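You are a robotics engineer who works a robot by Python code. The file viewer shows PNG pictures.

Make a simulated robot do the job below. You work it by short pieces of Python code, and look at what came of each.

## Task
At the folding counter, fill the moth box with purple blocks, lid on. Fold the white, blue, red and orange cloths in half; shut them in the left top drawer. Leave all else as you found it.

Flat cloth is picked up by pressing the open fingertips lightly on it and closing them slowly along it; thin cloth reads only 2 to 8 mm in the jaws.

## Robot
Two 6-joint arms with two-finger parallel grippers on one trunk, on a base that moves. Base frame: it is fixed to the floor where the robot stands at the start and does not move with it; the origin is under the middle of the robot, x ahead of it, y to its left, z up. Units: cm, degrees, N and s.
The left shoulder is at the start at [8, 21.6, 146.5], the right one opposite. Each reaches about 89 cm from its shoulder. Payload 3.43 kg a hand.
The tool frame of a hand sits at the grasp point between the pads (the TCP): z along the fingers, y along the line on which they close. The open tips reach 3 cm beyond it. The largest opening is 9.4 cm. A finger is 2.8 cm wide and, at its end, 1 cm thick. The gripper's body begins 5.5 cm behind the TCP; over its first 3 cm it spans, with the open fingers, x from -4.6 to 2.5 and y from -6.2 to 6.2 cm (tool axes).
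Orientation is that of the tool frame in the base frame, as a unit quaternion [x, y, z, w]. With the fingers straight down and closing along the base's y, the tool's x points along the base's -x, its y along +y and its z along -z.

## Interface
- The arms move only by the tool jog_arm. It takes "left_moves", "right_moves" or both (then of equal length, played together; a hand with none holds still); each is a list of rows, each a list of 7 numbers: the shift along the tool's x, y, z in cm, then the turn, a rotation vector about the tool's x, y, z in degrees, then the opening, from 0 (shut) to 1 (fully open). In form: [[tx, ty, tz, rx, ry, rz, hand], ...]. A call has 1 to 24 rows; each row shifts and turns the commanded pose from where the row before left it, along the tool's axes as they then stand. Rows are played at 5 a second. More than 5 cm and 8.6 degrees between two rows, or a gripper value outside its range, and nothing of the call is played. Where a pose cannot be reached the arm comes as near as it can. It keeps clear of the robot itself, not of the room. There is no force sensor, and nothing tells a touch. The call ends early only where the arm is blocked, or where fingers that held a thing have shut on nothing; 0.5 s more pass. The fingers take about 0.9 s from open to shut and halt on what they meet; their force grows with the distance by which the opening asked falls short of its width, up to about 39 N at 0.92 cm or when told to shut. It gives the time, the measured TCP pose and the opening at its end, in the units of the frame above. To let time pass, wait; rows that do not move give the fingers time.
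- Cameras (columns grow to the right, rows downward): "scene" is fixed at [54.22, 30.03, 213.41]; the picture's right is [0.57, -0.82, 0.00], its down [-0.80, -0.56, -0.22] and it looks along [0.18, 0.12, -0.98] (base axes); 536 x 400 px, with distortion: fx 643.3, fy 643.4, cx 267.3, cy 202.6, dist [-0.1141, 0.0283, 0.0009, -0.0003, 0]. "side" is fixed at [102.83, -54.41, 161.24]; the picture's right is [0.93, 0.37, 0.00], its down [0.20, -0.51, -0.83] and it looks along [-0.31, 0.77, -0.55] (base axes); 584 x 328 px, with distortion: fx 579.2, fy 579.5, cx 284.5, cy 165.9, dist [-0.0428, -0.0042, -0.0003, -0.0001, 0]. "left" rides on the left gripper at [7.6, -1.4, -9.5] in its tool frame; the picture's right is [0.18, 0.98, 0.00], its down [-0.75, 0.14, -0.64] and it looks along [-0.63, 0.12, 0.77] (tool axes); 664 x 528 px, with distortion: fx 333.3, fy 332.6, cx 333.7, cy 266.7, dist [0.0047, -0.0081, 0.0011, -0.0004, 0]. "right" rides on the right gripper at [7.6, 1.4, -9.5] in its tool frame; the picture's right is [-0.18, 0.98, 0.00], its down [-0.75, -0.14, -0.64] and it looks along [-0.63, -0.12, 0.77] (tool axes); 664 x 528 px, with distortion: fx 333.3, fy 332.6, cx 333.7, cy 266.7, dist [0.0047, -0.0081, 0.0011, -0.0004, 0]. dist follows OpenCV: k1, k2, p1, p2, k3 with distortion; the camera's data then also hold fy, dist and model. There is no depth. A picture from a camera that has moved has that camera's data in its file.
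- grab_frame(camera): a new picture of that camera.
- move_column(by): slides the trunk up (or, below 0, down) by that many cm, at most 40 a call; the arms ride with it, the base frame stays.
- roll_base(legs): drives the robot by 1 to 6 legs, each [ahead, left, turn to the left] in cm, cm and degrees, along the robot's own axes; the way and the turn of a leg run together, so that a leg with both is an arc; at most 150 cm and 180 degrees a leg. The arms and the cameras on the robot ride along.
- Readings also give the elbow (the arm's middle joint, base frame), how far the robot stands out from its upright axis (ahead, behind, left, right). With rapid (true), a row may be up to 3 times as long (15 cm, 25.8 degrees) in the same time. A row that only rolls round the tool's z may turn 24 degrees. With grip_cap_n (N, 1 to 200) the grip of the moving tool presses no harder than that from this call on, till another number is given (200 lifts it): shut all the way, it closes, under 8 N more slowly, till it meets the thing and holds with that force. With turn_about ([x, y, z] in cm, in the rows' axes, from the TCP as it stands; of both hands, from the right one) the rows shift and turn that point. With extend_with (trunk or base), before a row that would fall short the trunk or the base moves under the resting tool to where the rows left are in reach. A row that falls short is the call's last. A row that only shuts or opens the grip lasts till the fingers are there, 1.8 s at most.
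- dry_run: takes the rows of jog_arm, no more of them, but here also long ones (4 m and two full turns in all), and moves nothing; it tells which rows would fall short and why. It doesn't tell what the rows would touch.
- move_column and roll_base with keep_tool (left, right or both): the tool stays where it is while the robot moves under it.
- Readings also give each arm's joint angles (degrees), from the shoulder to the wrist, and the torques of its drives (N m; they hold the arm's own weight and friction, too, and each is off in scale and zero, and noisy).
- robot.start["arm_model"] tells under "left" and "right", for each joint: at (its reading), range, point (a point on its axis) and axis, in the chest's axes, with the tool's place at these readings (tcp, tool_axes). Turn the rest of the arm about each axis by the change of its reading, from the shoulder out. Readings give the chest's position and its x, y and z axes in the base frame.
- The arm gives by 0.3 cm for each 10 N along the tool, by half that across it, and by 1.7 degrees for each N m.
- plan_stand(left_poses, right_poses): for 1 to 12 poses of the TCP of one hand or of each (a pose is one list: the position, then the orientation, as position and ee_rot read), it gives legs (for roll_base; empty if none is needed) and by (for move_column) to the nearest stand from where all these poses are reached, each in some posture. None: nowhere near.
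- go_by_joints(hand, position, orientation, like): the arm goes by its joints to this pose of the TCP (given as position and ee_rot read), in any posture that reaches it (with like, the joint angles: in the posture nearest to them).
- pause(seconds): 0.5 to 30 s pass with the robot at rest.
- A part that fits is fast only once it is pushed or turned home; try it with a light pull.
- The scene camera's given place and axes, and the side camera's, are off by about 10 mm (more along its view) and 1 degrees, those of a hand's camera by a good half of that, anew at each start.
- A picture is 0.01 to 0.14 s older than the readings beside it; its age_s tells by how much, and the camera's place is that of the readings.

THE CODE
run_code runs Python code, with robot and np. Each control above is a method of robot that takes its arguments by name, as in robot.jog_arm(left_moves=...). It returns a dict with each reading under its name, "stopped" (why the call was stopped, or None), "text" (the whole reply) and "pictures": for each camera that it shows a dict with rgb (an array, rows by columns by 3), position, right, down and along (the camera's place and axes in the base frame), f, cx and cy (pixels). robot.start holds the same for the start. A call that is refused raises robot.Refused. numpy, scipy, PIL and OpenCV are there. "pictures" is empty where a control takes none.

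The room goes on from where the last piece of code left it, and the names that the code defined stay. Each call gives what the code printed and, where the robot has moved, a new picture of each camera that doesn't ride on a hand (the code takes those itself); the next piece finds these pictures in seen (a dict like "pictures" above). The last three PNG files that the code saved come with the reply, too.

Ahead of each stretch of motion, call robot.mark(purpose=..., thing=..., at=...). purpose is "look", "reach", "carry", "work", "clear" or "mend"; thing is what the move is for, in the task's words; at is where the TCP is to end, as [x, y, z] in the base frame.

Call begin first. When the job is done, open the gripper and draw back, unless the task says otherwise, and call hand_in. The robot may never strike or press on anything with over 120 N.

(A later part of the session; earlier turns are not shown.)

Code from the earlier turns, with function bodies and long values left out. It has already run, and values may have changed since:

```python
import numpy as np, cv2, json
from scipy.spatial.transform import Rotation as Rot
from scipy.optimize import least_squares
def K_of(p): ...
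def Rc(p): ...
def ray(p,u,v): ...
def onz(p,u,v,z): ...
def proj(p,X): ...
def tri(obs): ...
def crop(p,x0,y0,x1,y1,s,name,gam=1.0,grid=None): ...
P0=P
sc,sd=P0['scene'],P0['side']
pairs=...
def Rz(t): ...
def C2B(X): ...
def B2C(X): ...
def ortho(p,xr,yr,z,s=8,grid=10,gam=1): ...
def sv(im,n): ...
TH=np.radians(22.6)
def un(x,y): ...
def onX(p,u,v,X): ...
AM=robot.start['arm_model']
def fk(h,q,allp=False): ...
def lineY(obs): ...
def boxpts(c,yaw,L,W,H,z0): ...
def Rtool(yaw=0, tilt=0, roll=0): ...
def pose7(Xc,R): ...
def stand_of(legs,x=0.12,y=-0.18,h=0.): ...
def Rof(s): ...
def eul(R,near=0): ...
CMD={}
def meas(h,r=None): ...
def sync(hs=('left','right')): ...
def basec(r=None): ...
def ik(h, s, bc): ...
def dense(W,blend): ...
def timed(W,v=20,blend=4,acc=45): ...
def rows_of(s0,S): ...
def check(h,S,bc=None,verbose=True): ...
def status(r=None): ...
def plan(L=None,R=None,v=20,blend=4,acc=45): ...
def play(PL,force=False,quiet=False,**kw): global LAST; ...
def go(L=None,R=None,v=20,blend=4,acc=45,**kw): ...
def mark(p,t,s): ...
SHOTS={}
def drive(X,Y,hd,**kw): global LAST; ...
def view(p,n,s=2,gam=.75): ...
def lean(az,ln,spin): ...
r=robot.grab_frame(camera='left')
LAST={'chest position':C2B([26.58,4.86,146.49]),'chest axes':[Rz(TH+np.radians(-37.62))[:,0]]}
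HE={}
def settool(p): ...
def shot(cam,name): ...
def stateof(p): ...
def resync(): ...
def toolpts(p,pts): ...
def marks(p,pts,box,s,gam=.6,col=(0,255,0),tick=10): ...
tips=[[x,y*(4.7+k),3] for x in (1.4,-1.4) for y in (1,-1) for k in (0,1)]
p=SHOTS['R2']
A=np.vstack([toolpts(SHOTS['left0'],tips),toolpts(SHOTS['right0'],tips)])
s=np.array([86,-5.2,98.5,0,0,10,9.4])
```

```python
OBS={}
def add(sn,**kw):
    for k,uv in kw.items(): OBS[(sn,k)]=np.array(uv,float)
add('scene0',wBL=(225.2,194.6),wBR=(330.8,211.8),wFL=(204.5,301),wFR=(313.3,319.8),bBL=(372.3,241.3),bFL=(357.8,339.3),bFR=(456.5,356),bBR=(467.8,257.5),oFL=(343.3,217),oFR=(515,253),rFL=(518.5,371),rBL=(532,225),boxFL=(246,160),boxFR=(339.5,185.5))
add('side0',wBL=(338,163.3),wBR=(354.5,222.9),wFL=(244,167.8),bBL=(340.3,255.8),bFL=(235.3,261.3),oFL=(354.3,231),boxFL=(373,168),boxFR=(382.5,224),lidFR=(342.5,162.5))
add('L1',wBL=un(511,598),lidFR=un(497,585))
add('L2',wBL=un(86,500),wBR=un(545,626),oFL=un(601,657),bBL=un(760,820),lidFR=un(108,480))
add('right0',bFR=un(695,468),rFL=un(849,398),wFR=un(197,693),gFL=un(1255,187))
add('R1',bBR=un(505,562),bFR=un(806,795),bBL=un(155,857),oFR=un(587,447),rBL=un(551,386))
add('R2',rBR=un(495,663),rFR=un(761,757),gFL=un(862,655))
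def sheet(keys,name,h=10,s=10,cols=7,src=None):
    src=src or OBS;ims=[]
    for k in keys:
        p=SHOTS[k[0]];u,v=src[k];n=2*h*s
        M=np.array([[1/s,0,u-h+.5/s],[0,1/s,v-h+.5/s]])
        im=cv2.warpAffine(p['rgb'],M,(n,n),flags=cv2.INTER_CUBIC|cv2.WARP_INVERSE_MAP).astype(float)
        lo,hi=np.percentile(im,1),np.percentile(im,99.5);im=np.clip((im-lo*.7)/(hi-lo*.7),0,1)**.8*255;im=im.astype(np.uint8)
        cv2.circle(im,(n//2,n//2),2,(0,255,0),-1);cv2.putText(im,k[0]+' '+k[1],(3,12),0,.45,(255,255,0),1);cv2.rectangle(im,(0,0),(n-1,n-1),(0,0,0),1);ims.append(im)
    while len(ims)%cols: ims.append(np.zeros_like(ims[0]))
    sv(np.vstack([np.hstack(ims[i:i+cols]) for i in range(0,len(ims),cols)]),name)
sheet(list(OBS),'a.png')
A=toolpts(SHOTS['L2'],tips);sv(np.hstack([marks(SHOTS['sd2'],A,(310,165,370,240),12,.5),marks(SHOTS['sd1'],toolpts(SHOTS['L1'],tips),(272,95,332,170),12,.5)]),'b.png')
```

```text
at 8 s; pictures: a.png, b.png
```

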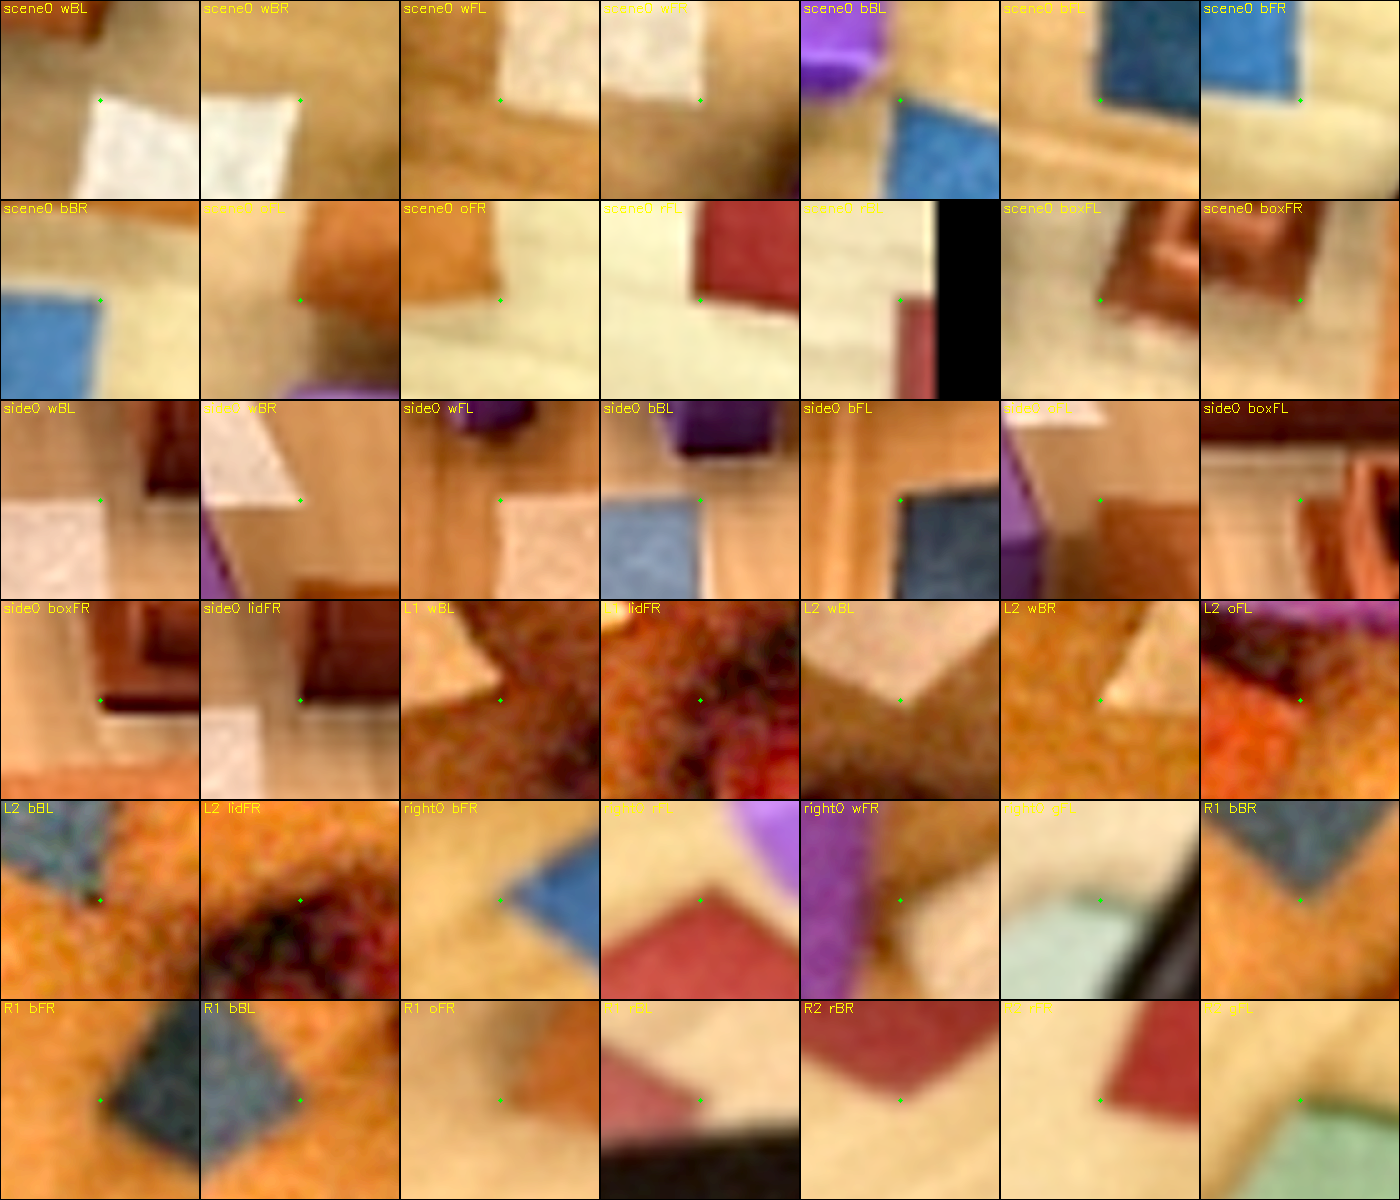

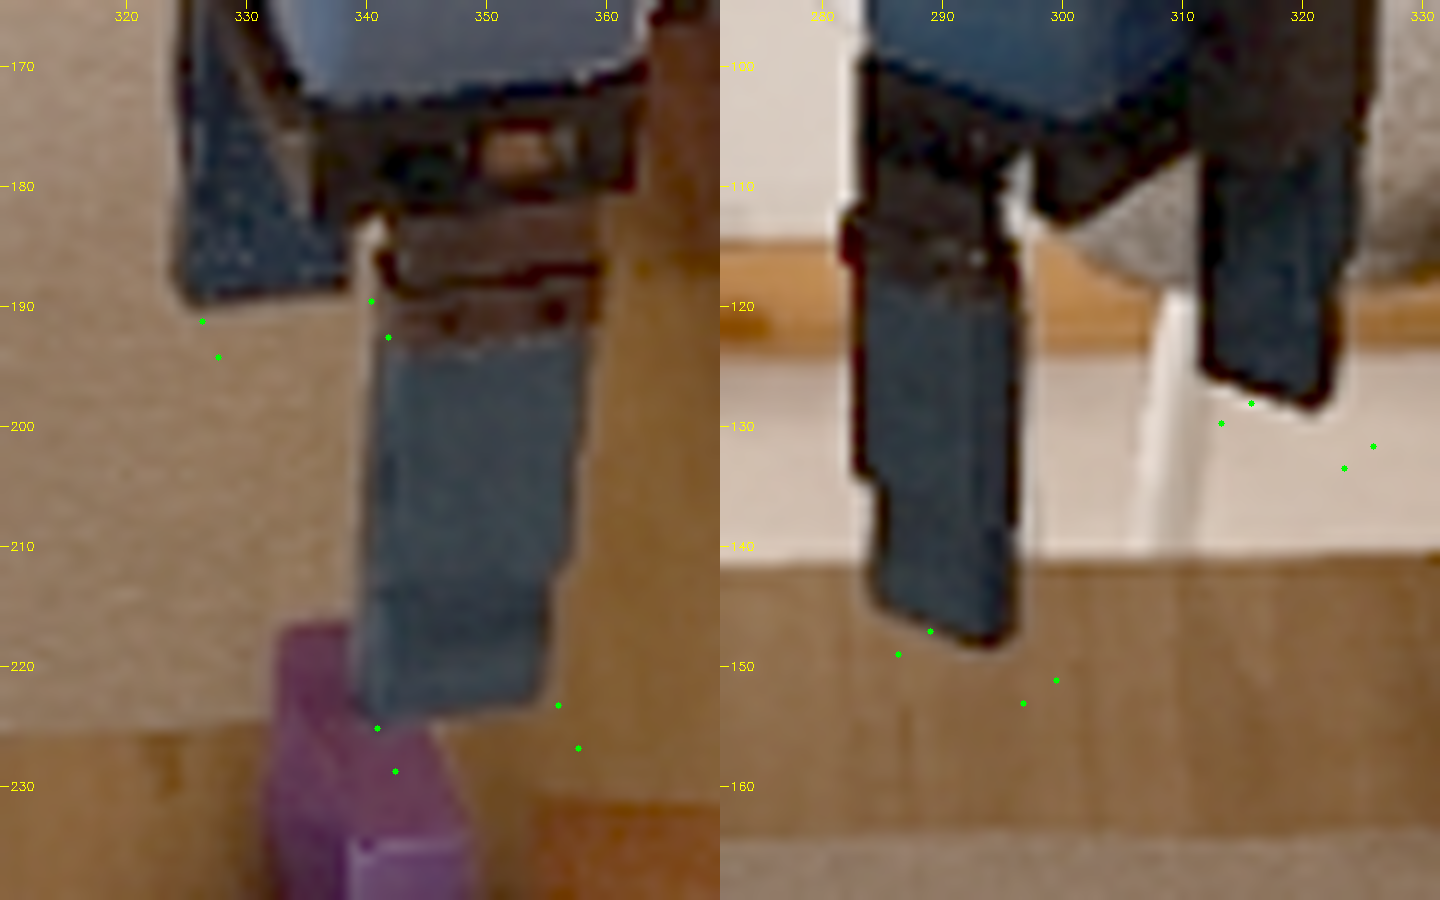

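```python
for k,d in {('scene0','wBL'):(-.6,-.6),('scene0','wBR'):(0,-.4),('scene0','wFL'):(-.2,.3),('scene0','wFR'):(.2,0),('scene0','bBL'):(-.2,-.6),('scene0','bFL'):(-.5,.2),('scene0','bFR'):(-.2,-.2),('scene0','bBR'):(.3,-.2),('scene0','oFL'):(-.8,0),('scene0','oFR'):(.2,-.5),('scene0','rFL'):(-.7,0),('scene0','rBL'):(-.2,-.3),
 ('side0','wBL'):(.3,0),('side0','wBR'):(.4,.5),('side0','wFL'):(-.1,-.4),('side0','bBL'):(0,-.2),('side0','bFL'):(0,-.3),('side0','oFL'):(-.3,0),
 ('L1','wBL'):(.3,-1.8),('L2','wBL'):(.2,.7),('L2','wBR'):(-.5,.8),('L2','oFL'):(.5,0),('L2','bBL'):(0,.7),('right0','bFR'):(-.3,-.3),('right0','rFL'):(1,-1.8),('right0','wFR'):(-1,.5),('right0','gFL'):(-2.5,-.3),('R1','bBR'):(.5,.3),('R1','bFR'):(-.2,.3),('R1','bBL'):(.8,-.5),('R1','oFR'):(0,.3),('R1','rBL'):(1,.3),('R2','rBR'):(0,.5),('R2','rFR'):(-.2,.3),('R2','gFL'):(0,.5)}.items(): OBS[k]+=d
for k in [('L1','lidFR'),('L2','lidFR'),('side0','lidFR')]: OBS.pop(k)
TIP={'left':[((1.4,4.7,3),(461.5,195.3)),((-1.4,4.7,3),(436.5,248)),((1.4,-4.7,3),(218.3,152.5)),((-1.4,-4.7,3),(220.3,216.5))],
'right':[((1.4,4.7,3),(450,171.3)),((-1.4,4.7,3),(447.8,229.5)),((1.4,-4.7,3),(218,209.3)),((-1.4,-4.7,3),(240.3,258.5))]}
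FIX=[('side0','L2',(1.4,4.7,3),(325.2,190.2),.6),('side0','L1',(1.4,4.7,3),(311.3,125.5),.6),('side0','L1',(-1.4,4.7,3),(321.3,129),.6),
('side0','right0',(1.4,4.7,3),(139,187.5),.6),('side0','right0',(-1.4,4.7,3),(153,190.8),.6),('side0','left0',(1.4,4.7,3),(169,108.5),.6),('side0','left0',(-1.4,4.7,3),(179,110.5),.6)]
CAMS=['scene','side','left','right'];CAL={c:np.zeros(6) for c in CAMS}
def cal(p,C=None):
    c=(C or CAL)[p['cam']];R=Rc(p);q=dict(p)
    q['position']=np.array(p['position'])+R.T@c[:3];R2=Rot.from_rotvec(np.radians(c[3:])).as_matrix()@R
    q['right'],q['down'],q['along']=R2;return q
PTS={};FREEZ={'boxFL','boxFR','gFL'}
def BA(verbose=True):
    global CAL,ZC,FING
    names=sorted({k[1] for k in OBS})
    for n in names:
        if n not in PTS:
            k=[k for k in OBS if k[1]==n][0];PTS[n]=onz(cal(SHOTS[k[0]]),*OBS[k],87.5)
    hs=sorted({k[0] for k in OBS if SHOTS[k[0]]['cam'] in CMD})
    x0=np.r_[np.concatenate([CAL[c] for c in CAMS]),87.5,0,0,0,np.concatenate([PTS[n] for n in names]),np.zeros(6*len(hs))]
    def res(x,rep=False):
        C={c:x[6*i:6*i+6] for i,c in enumerate(CAMS)};zc=x[24];fg=x[25:28];Pn={n:x[28+3*i:31+3*i] for i,n in enumerate(names)};o=28+3*len(names)
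        r=[];cams={}
        for sn in {k[0] for k in OBS}|{f[0] for f in FIX}:
            p=SHOTS[sn];CC=dict(C)
            if sn in hs: CC[p['cam']]=C[p['cam']]+x[o+6*hs.index(sn):o+6*hs.index(sn)+6]
            cams[sn]=cal(p,CC)
        for k,uv in OBS.items():
            e=proj(cams[k[0]],Pn[k[1]])[0]-uv;r+=list(e/(.7 if SHOTS[k[0]]['cam'] in CMD else .4))
            if rep and np.abs(e).max()>.7: print(k,e)
        for h,L in TIP.items():
            p=cal(SHOTS[h+'0'],C)
            for t,uv in L:
                t=np.array(t,float)+[np.sign(t[0])*fg[0],np.sign(t[1])*fg[1],fg[2]]
                e=proj(p,toolpts(p,[t]))[0]-uv;r+=list(e/.6)
                if rep: print(h,t,e)
        for sn,hn,t,uv,sg in FIX:
            e=proj(cams[sn],toolpts(SHOTS[hn],[t]))[0]-uv;r+=list(e/sg)
            if rep: print(sn,hn,e)
        for c in CAMS: r+=list(C[c][:3]/(.5 if c in CMD else 1))+list(C[c][3:]/(.5 if c in CMD else .8))
        r+=[(Pn[n][2]-zc)/(.07 if n not in FREEZ else 5) for n in names]
        r+=list(fg/[.08,.08,.05])
        r+=list((x[o:].reshape(-1,6)/[.06,.06,.06,.08,.08,.08]).ravel())
        return np.array(r)
    s=least_squares(res,x0,loss='soft_l1',f_scale=1.5);x=s.x
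    cov=np.linalg.inv(s.jac.T@s.jac);sg=np.sqrt(np.diag(cov))
    CAL={c:x[6*i:6*i+6] for i,c in enumerate(CAMS)};ZC=x[24];FING=x[25:28]
    for i,n in enumerate(names): PTS[n]=x[28+3*i:31+3*i]
    if verbose:
        res(x,True)
        for i,c in enumerate(CAMS): print(c,CAL[c],sg[6*i:6*i+6])
        print('zc',ZC,sg[24],'fing',FING,'cost',s.cost)
        for n in names: print(n,B2C(PTS[n]))
BA()
```

```text
('R1', 'oFR') [ 0.13 -0.76]
left [1.36 4.78 3.01] [ 0.09 -0.18]
left [-1.36  4.78  3.01] [-0.1   0.45]
left [ 1.36 -4.78  3.01] [-0.11  0.55]
left [-1.36 -4.78  3.01] [ 0.23 -0.69]
right [1.36 4.78 3.01] [0.14 0.09]
right [-1.36  4.78  3.01] [-0.21 -0.07]
right [ 1.36 -4.78  3.01] [-0.07 -0.44]
right [-1.36 -4.78  3.01] [0.07 0.45]
side0 L2 [0.09 0.05]
side0 L1 [-0.3   0.05]
side0 L1 [-0.09  0.24]
side0 right0 [-0.06 -0.04]
side0 right0 [0.24 0.3 ]
side0 left0 [-0.13 -0.13]
side0 left0 [-0.   -0.12]
scene [-0.62 -0.02  0.19 -0.07  0.04  0.68] [0.79 0.8  0.33 0.35 0.35 0.14]
side [ 0.24 -0.21  0.15  0.5  -0.12 -0.13] [0.3  0.28 0.26 0.13 0.14 0.13]
left [-0.12  0.57  0.86 -0.35  0.01 -0.27] [0.07 0.1  0.12 0.37 0.26 0.16]
right [-0.07  0.17  0.31 -0.89 -0.16  0.55] [0.06 0.07 0.12 0.23 0.22 0.11]
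zc 85.94176045897414 0.1043162005195679 fing [-0.04  0.08  0.01] cost 14.56223208326251
bBL [86.32 -8.58 85.9 ]
bBR [ 87.36 -28.27  85.95]
bFL [66.52 -9.62 85.9 ]
bFR [ 67.62 -29.23  85.95]
boxFL [96.74 19.97 86.32]
boxFR [95.82  0.16 86.17]
gFL [ 69.26 -99.05  85.97]
oFL [89.7  -1.72 85.97]
oFR [ 90.5  -37.69  85.96]
rBL [ 96.97 -40.23  85.95]
rBR [100.46 -80.39  85.94]
rFL [ 67.35 -41.84  85.93]
rFR [ 70.89 -81.82  85.94]
wBL [88.94 22.54 85.96]
wBR [90.25  0.76 85.93]
wFL [66.96 21.27 85.96]
wFR [68.3  -0.41 85.94]
at 8 s; pictures: none, as the robot has not moved
```

```python
ZT=85.8
def S(n): return cal(SHOTS[n])
sc,sd=S('scene0'),S('side0')
for n,o in {'b1':[(sc,171.5,296.3),(sd,240.6,139.3)],'b2':[(sc,326.3,336.5),(sd,231.5,222)],'b3':[(sc,356,231.5),(sd,340.5,225.5)],'b4':[(sc,483.5,376),(S('right0'),*un(793,415))],
 'doorBR':[(sc,439,171),(sd,382,48)],'knobL':[(sc,426,170),(sd,360,1)]}.items():
    X,e=tri(o);print(n,B2C(X),e)
for k,(a,b) in pairs.items():
    X,e=tri([(sc,*a),(sd,*b)]);print(k,B2C(X),e)
def purple(im):
    f=im.astype(float)+2;return np.clip(((f[...,2]+f[...,0])/2-f[...,1])/((f[...,2]+f[...,0])/2+f[...,1])*(f[...,2]>f[...,1]),0,1)
def draw(p,polys,box,s,gam=.6,tick=10,cols=None):
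    im=marks(p,[],box,s,gam,tick=tick)
    for i,P_ in enumerate(polys):
        uv=(proj(p,P_)-box[:2]+.5)*s;cv2.polylines(im,[(uv*8).astype(np.int32)],False,(0,255,0) if cols is None else cols[i],1,cv2.LINE_AA,3)
    return im
def wire(B): return [B[[0,1,2,3,0]],B[[4,5,6,7,4]]]+[B[[i,i+4]] for i in range(4)]
def around(p,P_,m=12):
    uv=proj(p,P_);H,W=p['rgb'].shape[:2];return (int(max(0,uv[:,0].min()-m)),int(max(0,uv[:,1].min()-m)),int(min(W,uv[:,0].max()+m)),int(min(H,uv[:,1].max()+m)))
def tile(ims):
    H=max(i.shape[0] for i in ims);return np.hstack([np.pad(i,((0,H-i.shape[0]),(0,4),(0,0))) for i in ims])
def showbox(B,names,fn,w=480,polys=None,m=12,gam=.6):
    ims=[]
    for n in names:
        p=S(n);bx=around(p,B,m);s=max(1,int(w/max(bx[2]-bx[0],bx[3]-bx[1])));ims.append(draw(p,polys or wire(B),bx,s,gam,tick=10 if s>3 else 20))
    sv(tile(ims),fn)
showbox(boxpts([86.45,-4.35],100,5.8,2.0,4.0,ZT),['L2','scene0','side0'],'a.png',560)
```

```text
b1 [66.19 27.14 90.03] [0.06, 0.06]
b2 [65.64 -3.2  89.97] [0.05, 0.05]
b3 [86.56 -4.64 89.96] [0.01, 0.01]
b4 [ 64.81 -33.85  90.36] [0.09, 0.09]
doorBR [ 89.85 -10.45 128.28] [0.15, 0.15]
knobL [ 87.05  -7.43 134.42] [0.33, 0.33]
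wBL [88.82 22.4  86.07] [0.04, 0.04]
wBR [90.15  0.76 86.1 ] [0.01, 0.01]
wFL [67.06 21.13 85.98] [0.01, 0.01]
bBL [86.27 -8.65 85.85] [0.08, 0.08]
bFL [66.55 -9.69 85.82] [0.01, 0.01]
corner [57.43 32.73 85.64] [0.06, 0.06]
oFL [89.74 -1.92 86.18] [0.07, 0.07]
boxFL [96.73 19.97 86.32] [0.05, 0.05]
boxFR [95.82  0.16 86.17] [0.08, 0.08]
knob [99.72 27.31 93.54] [0.01, 0.01]
lidtopFL [89.95 31.47 91.5 ] [0.12, 0.12]
lidtopFR [89.97 22.58 91.66] [0.01, 0.01]
rimFL [97.63 18.99 87.94] [0.08, 0.08]
rimFR [96.62  1.04 88.25] [0.07, 0.07]
at 8 s; pictures: a.png
```

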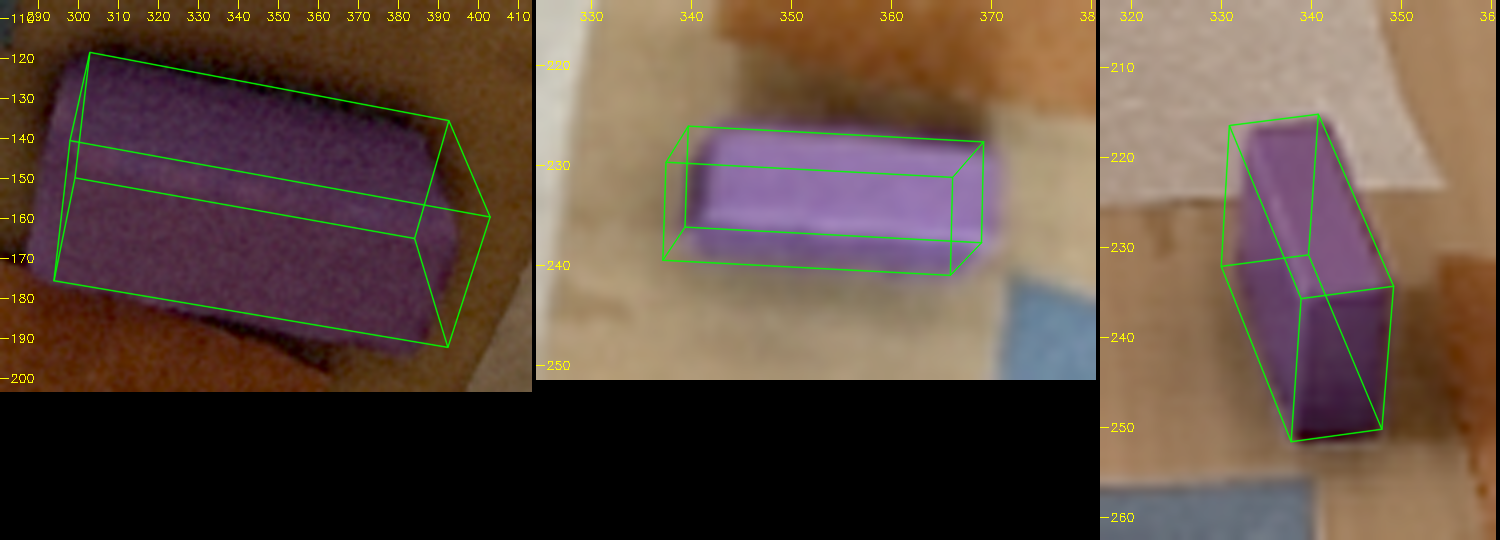

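```python
ANG=np.linspace(0,2*np.pi,48,endpoint=False);DIRS=np.c_[np.cos(ANG),np.sin(ANG)]
SPH=np.array([[x,y,z] for x in (-1,0,1) for y in (-1,0,1) for z in (-1,0,1) if (x,y,z)!=(0,0,0)],float);SPH/=np.linalg.norm(SPH,axis=1)[:,None]
def rbox(c,yaw,L,W,H,z0,r=.15):
    B=boxpts(c,yaw,L-2*r,W-2*r,H-2*r,z0+r);return (B[:,None,:]+r*SPH[None]).reshape(-1,3)
def blob(p,c,up=4,m=14):
    B=boxpts(c[:2],c[2],5.8,2,4,c[3] if len(c)>3 else ZT);x0,y0,x1,y1=around(p,B,m)
    im=cv2.resize(cv2.GaussianBlur(p['rgb'][y0:y1,x0:x1],(0,0),.9 if p['cam'] in CMD else .3),None,fx=up,fy=up,interpolation=cv2.INTER_CUBIC).astype(float)
    f=(im[...,2]-im[...,1])/(im.sum(2)/3+12);g=(im[...,0]-im[...,1])/(im.sum(2)/3+12)
    M=((f>0.04)&(g>0.02)).astype(np.uint8);M=cv2.morphologyEx(M,cv2.MORPH_OPEN,np.ones((2*up+1,2*up+1)))
    n,lab,st,cen=cv2.connectedComponentsWithStats(M);k=1+np.argmax(st[1:,4]);ys,xs=np.nonzero(lab==k)
    return cv2.convexHull(np.c_[(xs+.5)/up-.5+x0,(ys+.5)/up-.5+y0].astype('f4'))[:,0]
def fitblocks(items,dims=None):
    data=[(i,S(n),(blob(S(n),c)@DIRS.T).max(0)) for i,(c,ns) in enumerate(items) for n in ns]
    def res(x):
        d=x[-3:] if dims is None else dims;r=[]
        for i,p,sup in data: r+=list((proj(p,rbox(x[3*i:3*i+2],x[3*i+2],*d,ZT))@DIRS.T).max(0)-sup)
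        return np.array(r)
    s=least_squares(res,np.r_[np.concatenate([c[:3] for c,_ in items]),[5.7,1.9,4] if dims is None else []],loss='soft_l1',f_scale=.7)
    print('rms',np.sqrt((s.fun.reshape(-1,48)**2).mean(1)));return s.x
x=fitblocks([([66.2,27.1,102],['scene0','side0']),([65.6,-3.2,-15],['scene0','side0']),([86.5,-4.6,100],['L2','side0','scene0']),([64.8,-33.8,75],['scene0','right0','R1'])])
BL=x[:12].reshape(4,3);DIM=x[12:];print(BL,DIM)
showbox(boxpts(BL[2,:2],BL[2,2],*DIM,ZT),['L2','scene0','side0'],'a.png',560)
showbox(boxpts(BL[3,:2],BL[3,2],*DIM,ZT),['R1','scene0','right0'],'b.png',460)
sv(marks(S('L2'),[],(300,240,480,350),8,.45),'c.png')
```

```text
rms [0.38 0.65 0.37 0.37 1.26 0.51 0.38 0.67 0.47 0.71]
[[ 66.16  27.08 102.5 ]
 [ 65.6   -3.29 -14.4 ]
 [ 86.57  -4.7   98.38]
 [ 65.   -34.26  73.12]] [5.66 1.91 4.24]
at 8 s; pictures: a.png, b.png, c.png
```

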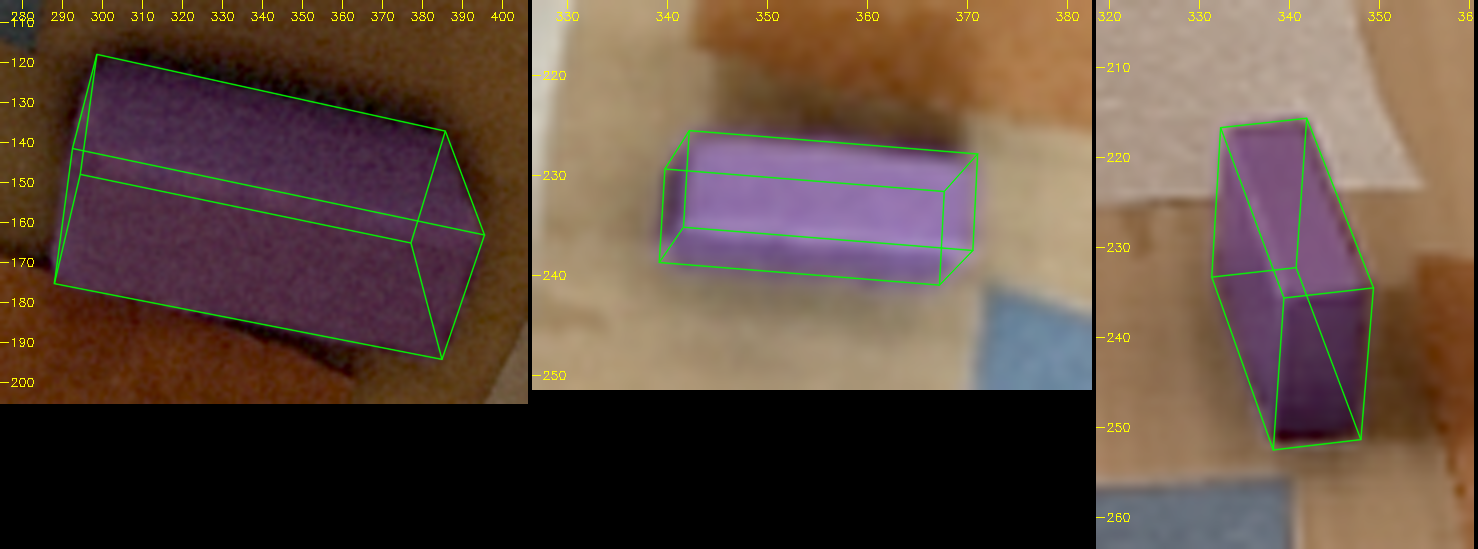

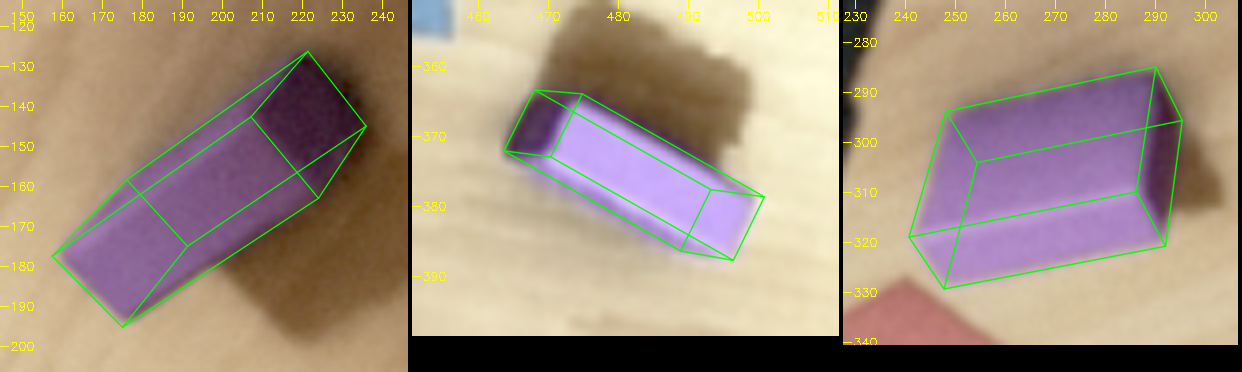

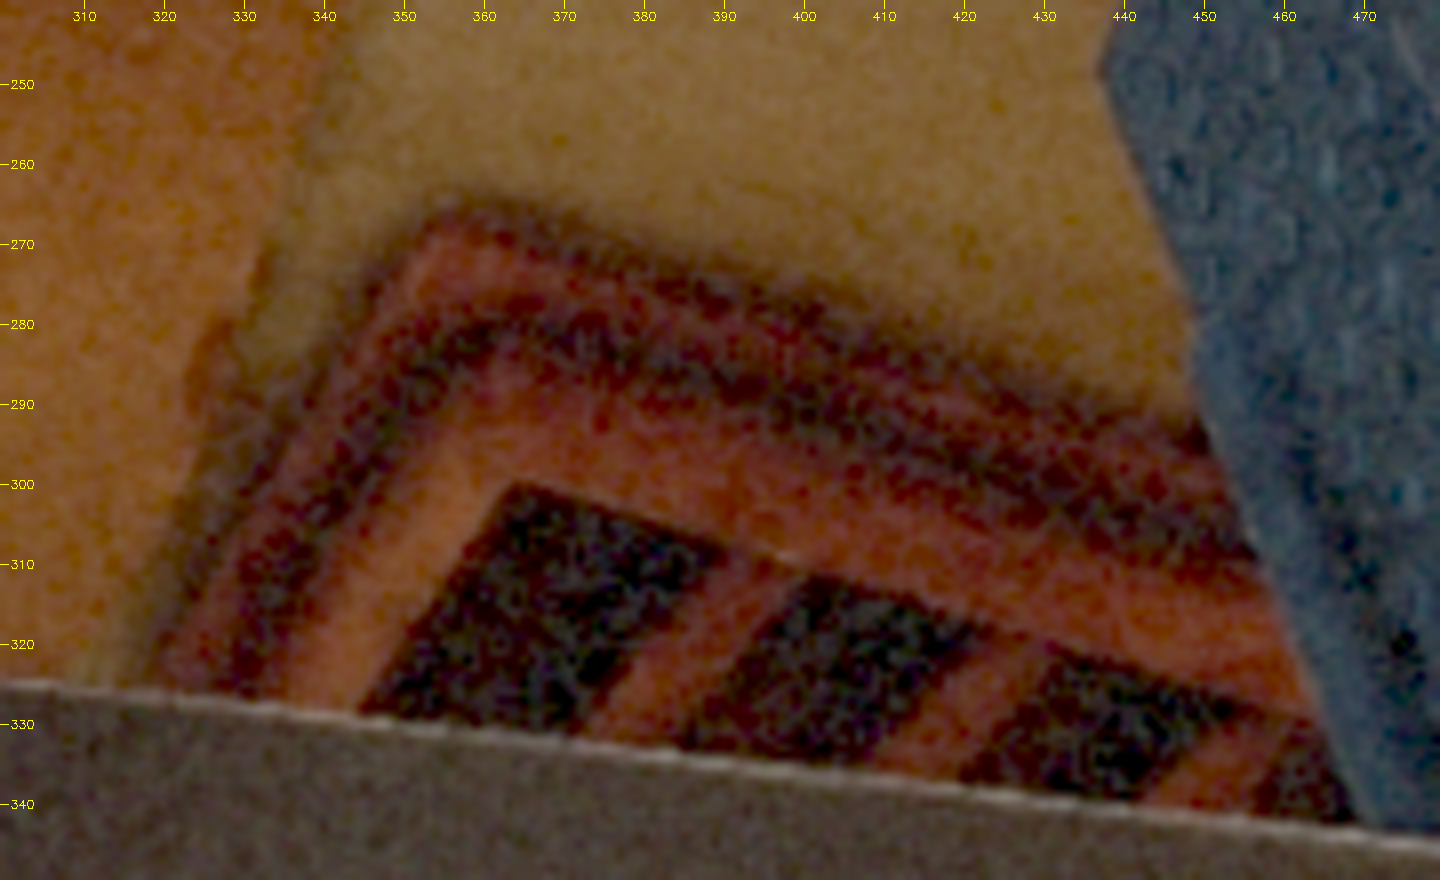

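```python
def rect(c,yaw,L,W,z): return boxpts(c,yaw,L,W,0,z)[[0,1,2,3,0]]
BX=dict(c=np.array([100.8,9.9]),yaw=-2.7,pitch=3.4)
def slot(i): return BX['c']+Rz(np.radians(BX['yaw']))[:2,1]*(i-2)*BX['pitch']
def boxpolys(zs=87.8,sl=(6.2,2.4)): return [rect(BX['c'],BX['yaw'],9.0,19.9,86.25),rect(BX['c'],BX['yaw'],7.3,18.1,88.2)]+[rect(slot(i),BX['yaw'],*sl,zs) for i in range(5)]
B=boxpts(BX['c'],BX['yaw'],9,19.9,2.4,ZT)
showbox(B,['side0'],'a.png',1100,polys=boxpolys(),m=8,gam=.6)
showbox(B,['scene0'],'b.png',1300,polys=boxpolys(),m=8,gam=.6)
sv(draw(S('L2'),boxpolys(),(300,240,480,350),8,.45),'c.png')
```

```text
at 8 s; pictures: a.png, b.png, c.png
```

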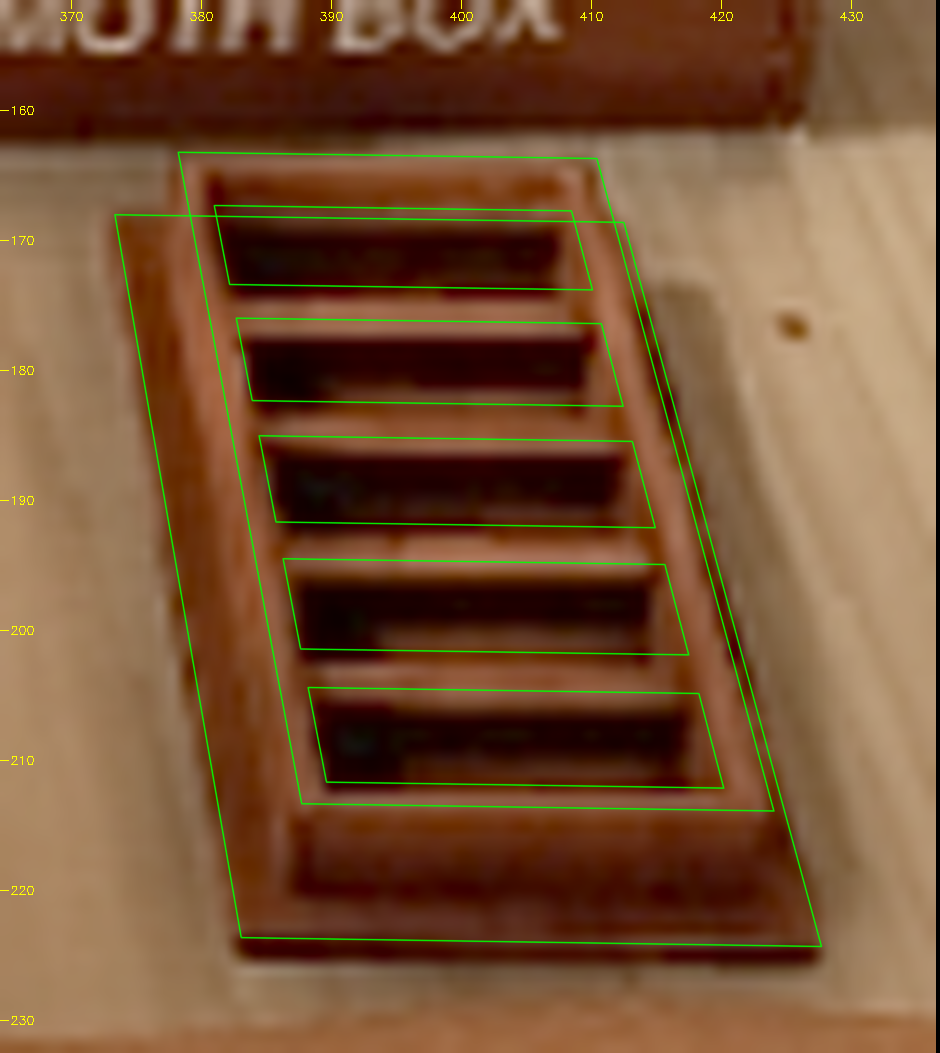

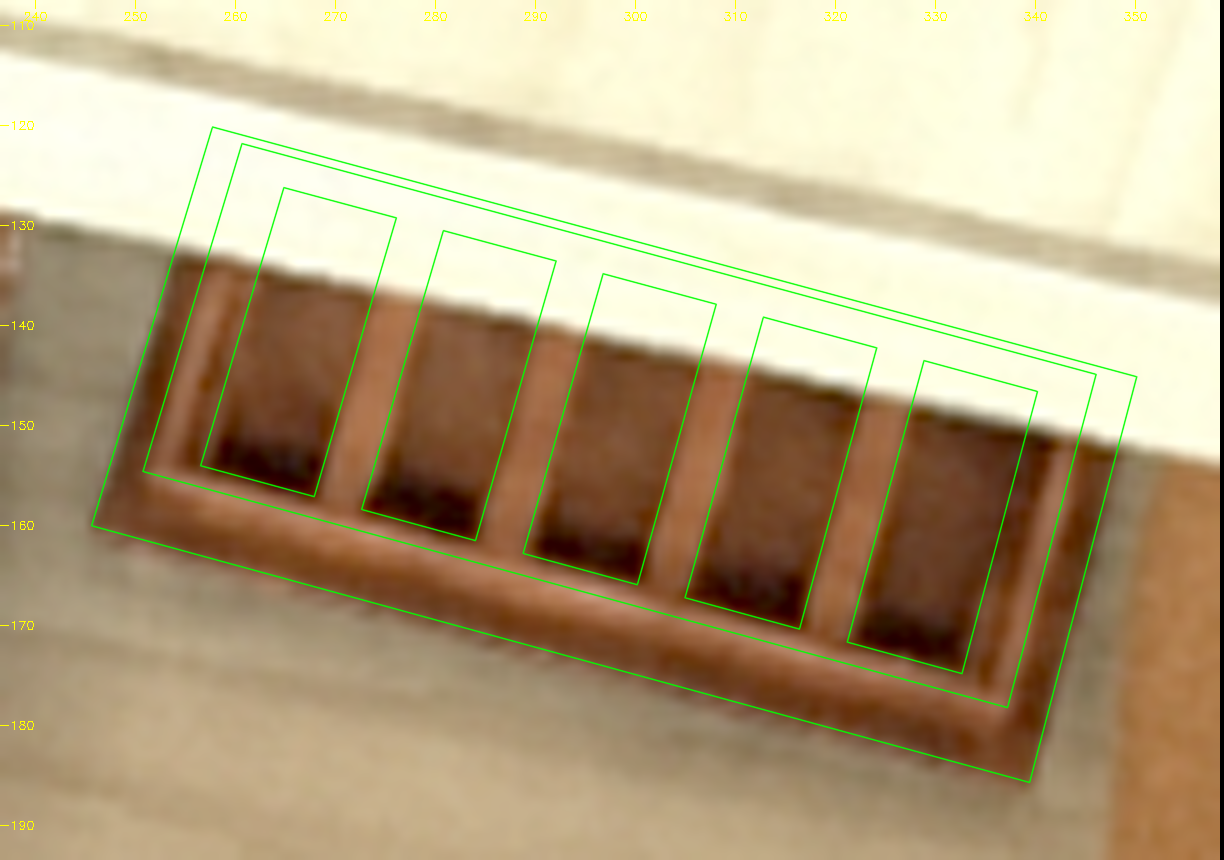

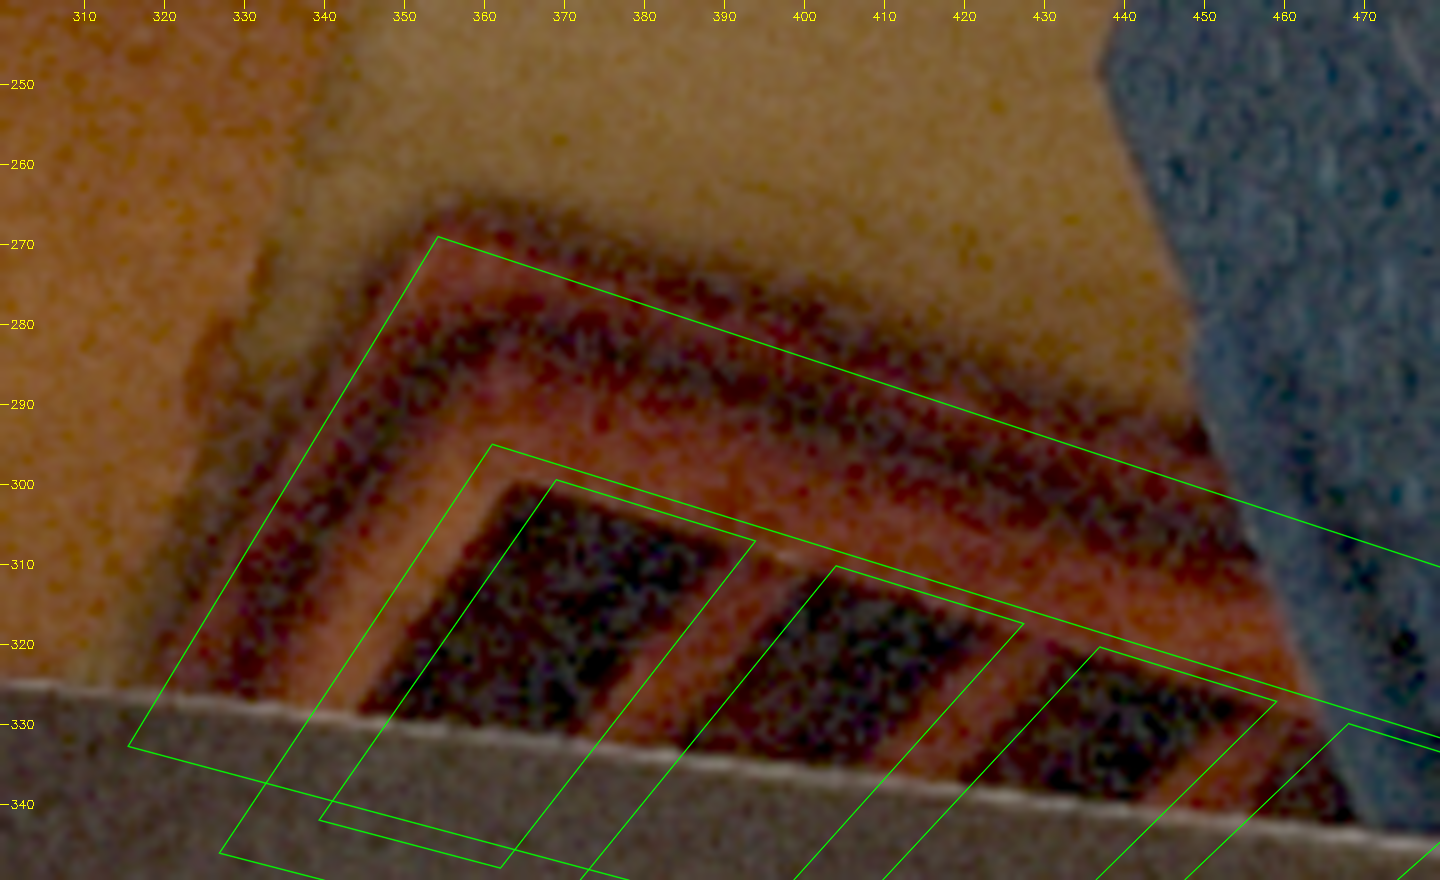

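```python
BX.update(c=np.array([100.75,9.8]),yaw=-2.5)
def grip(hs,w,**kw):
    global LAST
    hs=[hs] if isinstance(hs,str) else hs
    r=robot.jog_arm(**{h+'_moves':[[0,0,0,0,0,0,float(w/9.4)]] for h in hs},**kw);LAST=r
    for h in hs: CMD[h][6]=w
    print('grip',[r[h+'_grip_width'] for h in hs],'t',r['clock'],r['stopped']);return r
ZG=91.6
b=BL[2];s=np.array([b[0],b[1],ZG,0,0,b[2]-90,7.6])
mark('reach','purple block',s)
go(L=[s+[0,0,3,0,0,0,.3],s],v=[16,10],blend=2)
grip('left',0,grip_cap_n=15)
shot('left','G1')
c=slot(0);t=np.array([c[0],c[1],95.2,0,0,-90+BX['yaw'],0])
mark('carry','purple block',t-[0,0,3.1,0,0,0,0])
u=CMD['left'].copy();u[2]=96.5
go(L=[u,t+[0,0,1.3,0,0,0,0],t],v=22,blend=[0,3.5,1.2,0])
shot('left','H1');shot('side','sdH1');shot('scene','scH1')
view(SHOTS['H1'],'a.png',gam=.55)
```

```text
t 9.6 stopped None base [ 26.59   4.84 146.49 -37.62]
  left meas [86.5  -4.66 91.61 -0.    0.    8.61  7.6 ] d [-0.06  0.04  0.01 -0.    0.    0.23] q [9.4, 16.6, 0.0, 78.8, 0.0, -95.4, 36.8] tq [0.34, 17.8, -0.05, 9.27, -0.03, 0.04, 0.07]
  right meas [ 57.26 -53.95 117.99  22.05 -20.72 -40.95   9.4 ] d [-0.03  0.05 -0.02 -0.04  0.02  0.05] q [6.7, 24.0, 0.0, 113.4, -0.5, -107.5, 0.5] tq [0.09, 21.14, 0.4, 8.0, 0.08, 0.49, -0.01]
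grip [5.72] t 11.2 None
t 15.1 stopped None base [ 26.62   4.84 146.49 -37.62]
  left meas [100.31   3.03  95.21  -0.     0.   -92.4    5.72] d [-0.14  0.03  0.01 -0.    0.    0.1 ] q [23.1, 35.8, 0.0, 54.5, 0.0, -90.3, -78.0] tq [0.33, 26.54, -0.13, 8.75, -0.14, 0.11, 0.09]
  right meas [ 57.28 -53.94 117.99  22.05 -20.72 -40.95   9.4 ] d [-0.02  0.06 -0.02 -0.04  0.02  0.05] q [6.7, 24.0, 0.0, 113.4, -0.5, -107.5, 0.5] tq [0.21, 21.17, 0.12, 7.52, -0.01, 0.53, -0.02]
at 15 s; pictures: scene, side, a.png
```

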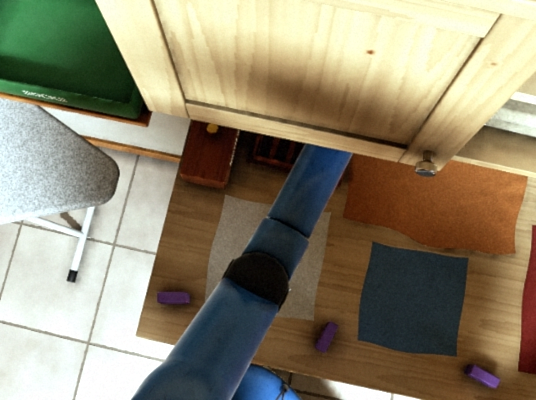

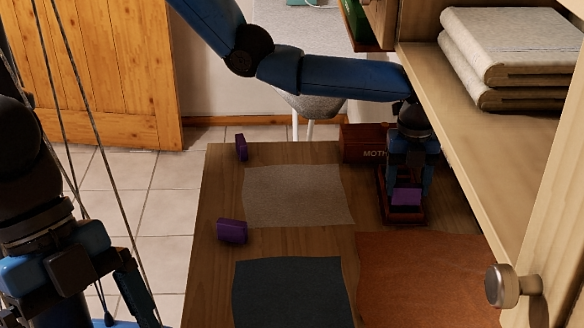

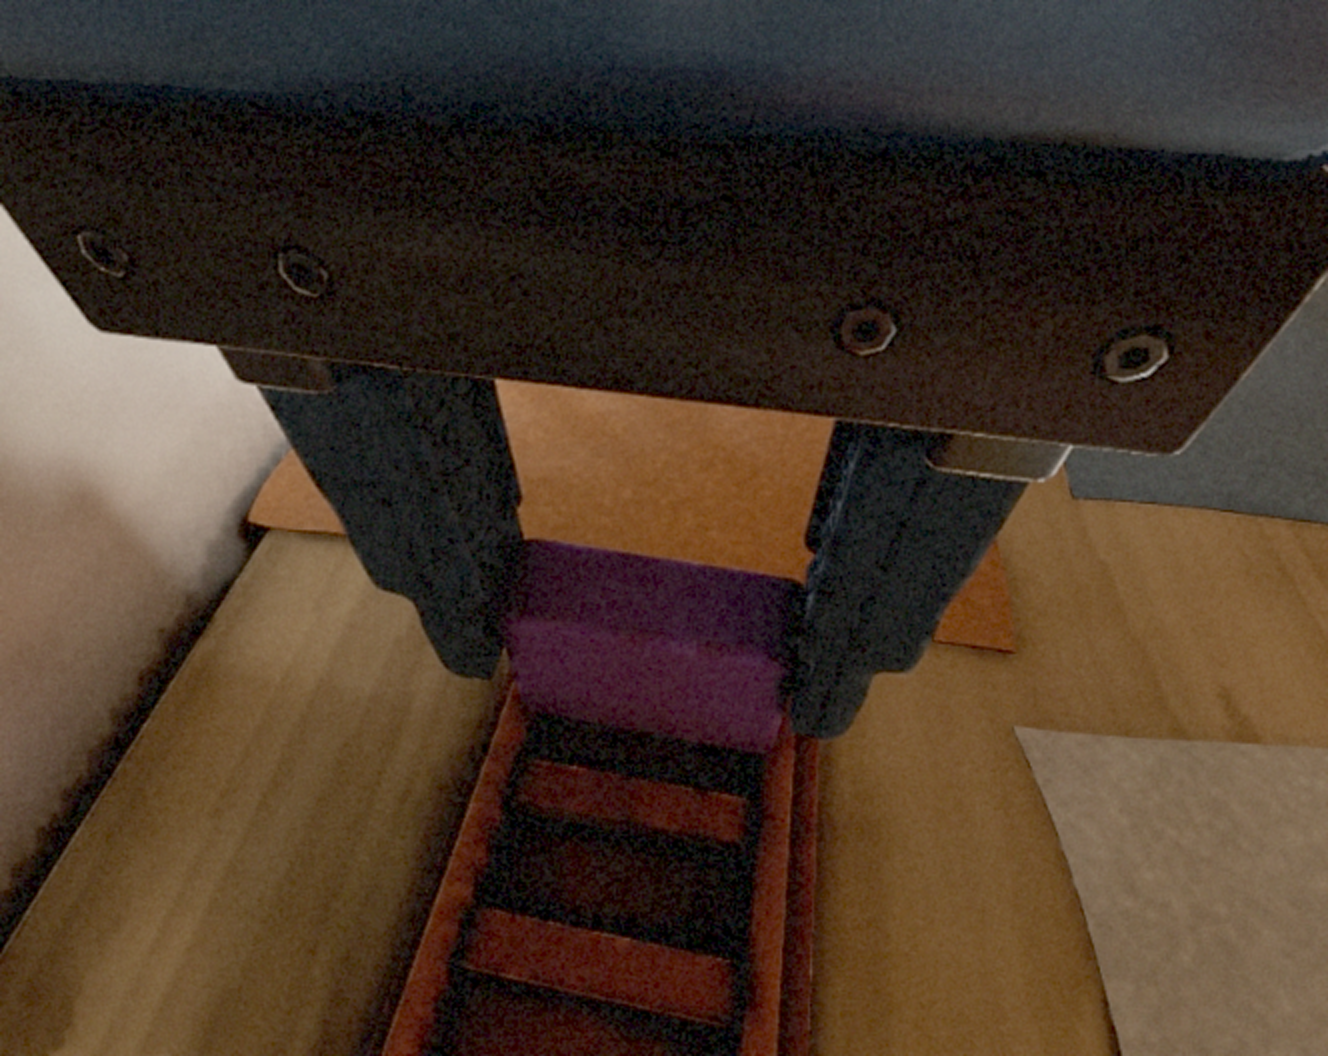

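```python
add('H1',wBR=un(1014,727),oFL=un(1014,650),bBL=un(1072,498))
sheet([k for k in OBS if k[0]=='H1'],'c.png',cols=3)
BA(False);print(ZC,CAL)
def held(p,dx=0,dz=0):
    st=stateof(p);return boxpts(st[:2]+Rz(np.radians(st[5]))[:2,0]*dx,st[5]+90,*DIM,st[2]-(ZG-ZT)+dz)
p=S('H1');sv(draw(p,boxpolys(87.4,(6.05,2.4))+wire(held(p)),(230,0,490,275),5,.45,tick=20,cols=[(0,255,0)]*7+[(0,255,255)]*6),'a.png')
sv(draw(S('sdH1'),boxpolys(87.4,(6.05,2.4))+wire(held(p)),(370,160,440,235),14,.5,cols=[(0,255,0)]*7+[(0,255,255)]*6),'b.png')
```

```text
85.9491408874323 {'scene': array([-0.72, -0.03,  0.14, -0.07, -0.01,  0.68]), 'side': array([ 0.25, -0.22,  0.11,  0.51, -0.12, -0.13]), 'left': array([-0.09,  0.58,  0.82, -0.35,  0.12, -0.27]), 'right': array([-0.06,  0.16,  0.27, -0.85, -0.1 ,  0.55])}
at 15 s; pictures: c.png, a.png, b.png
```

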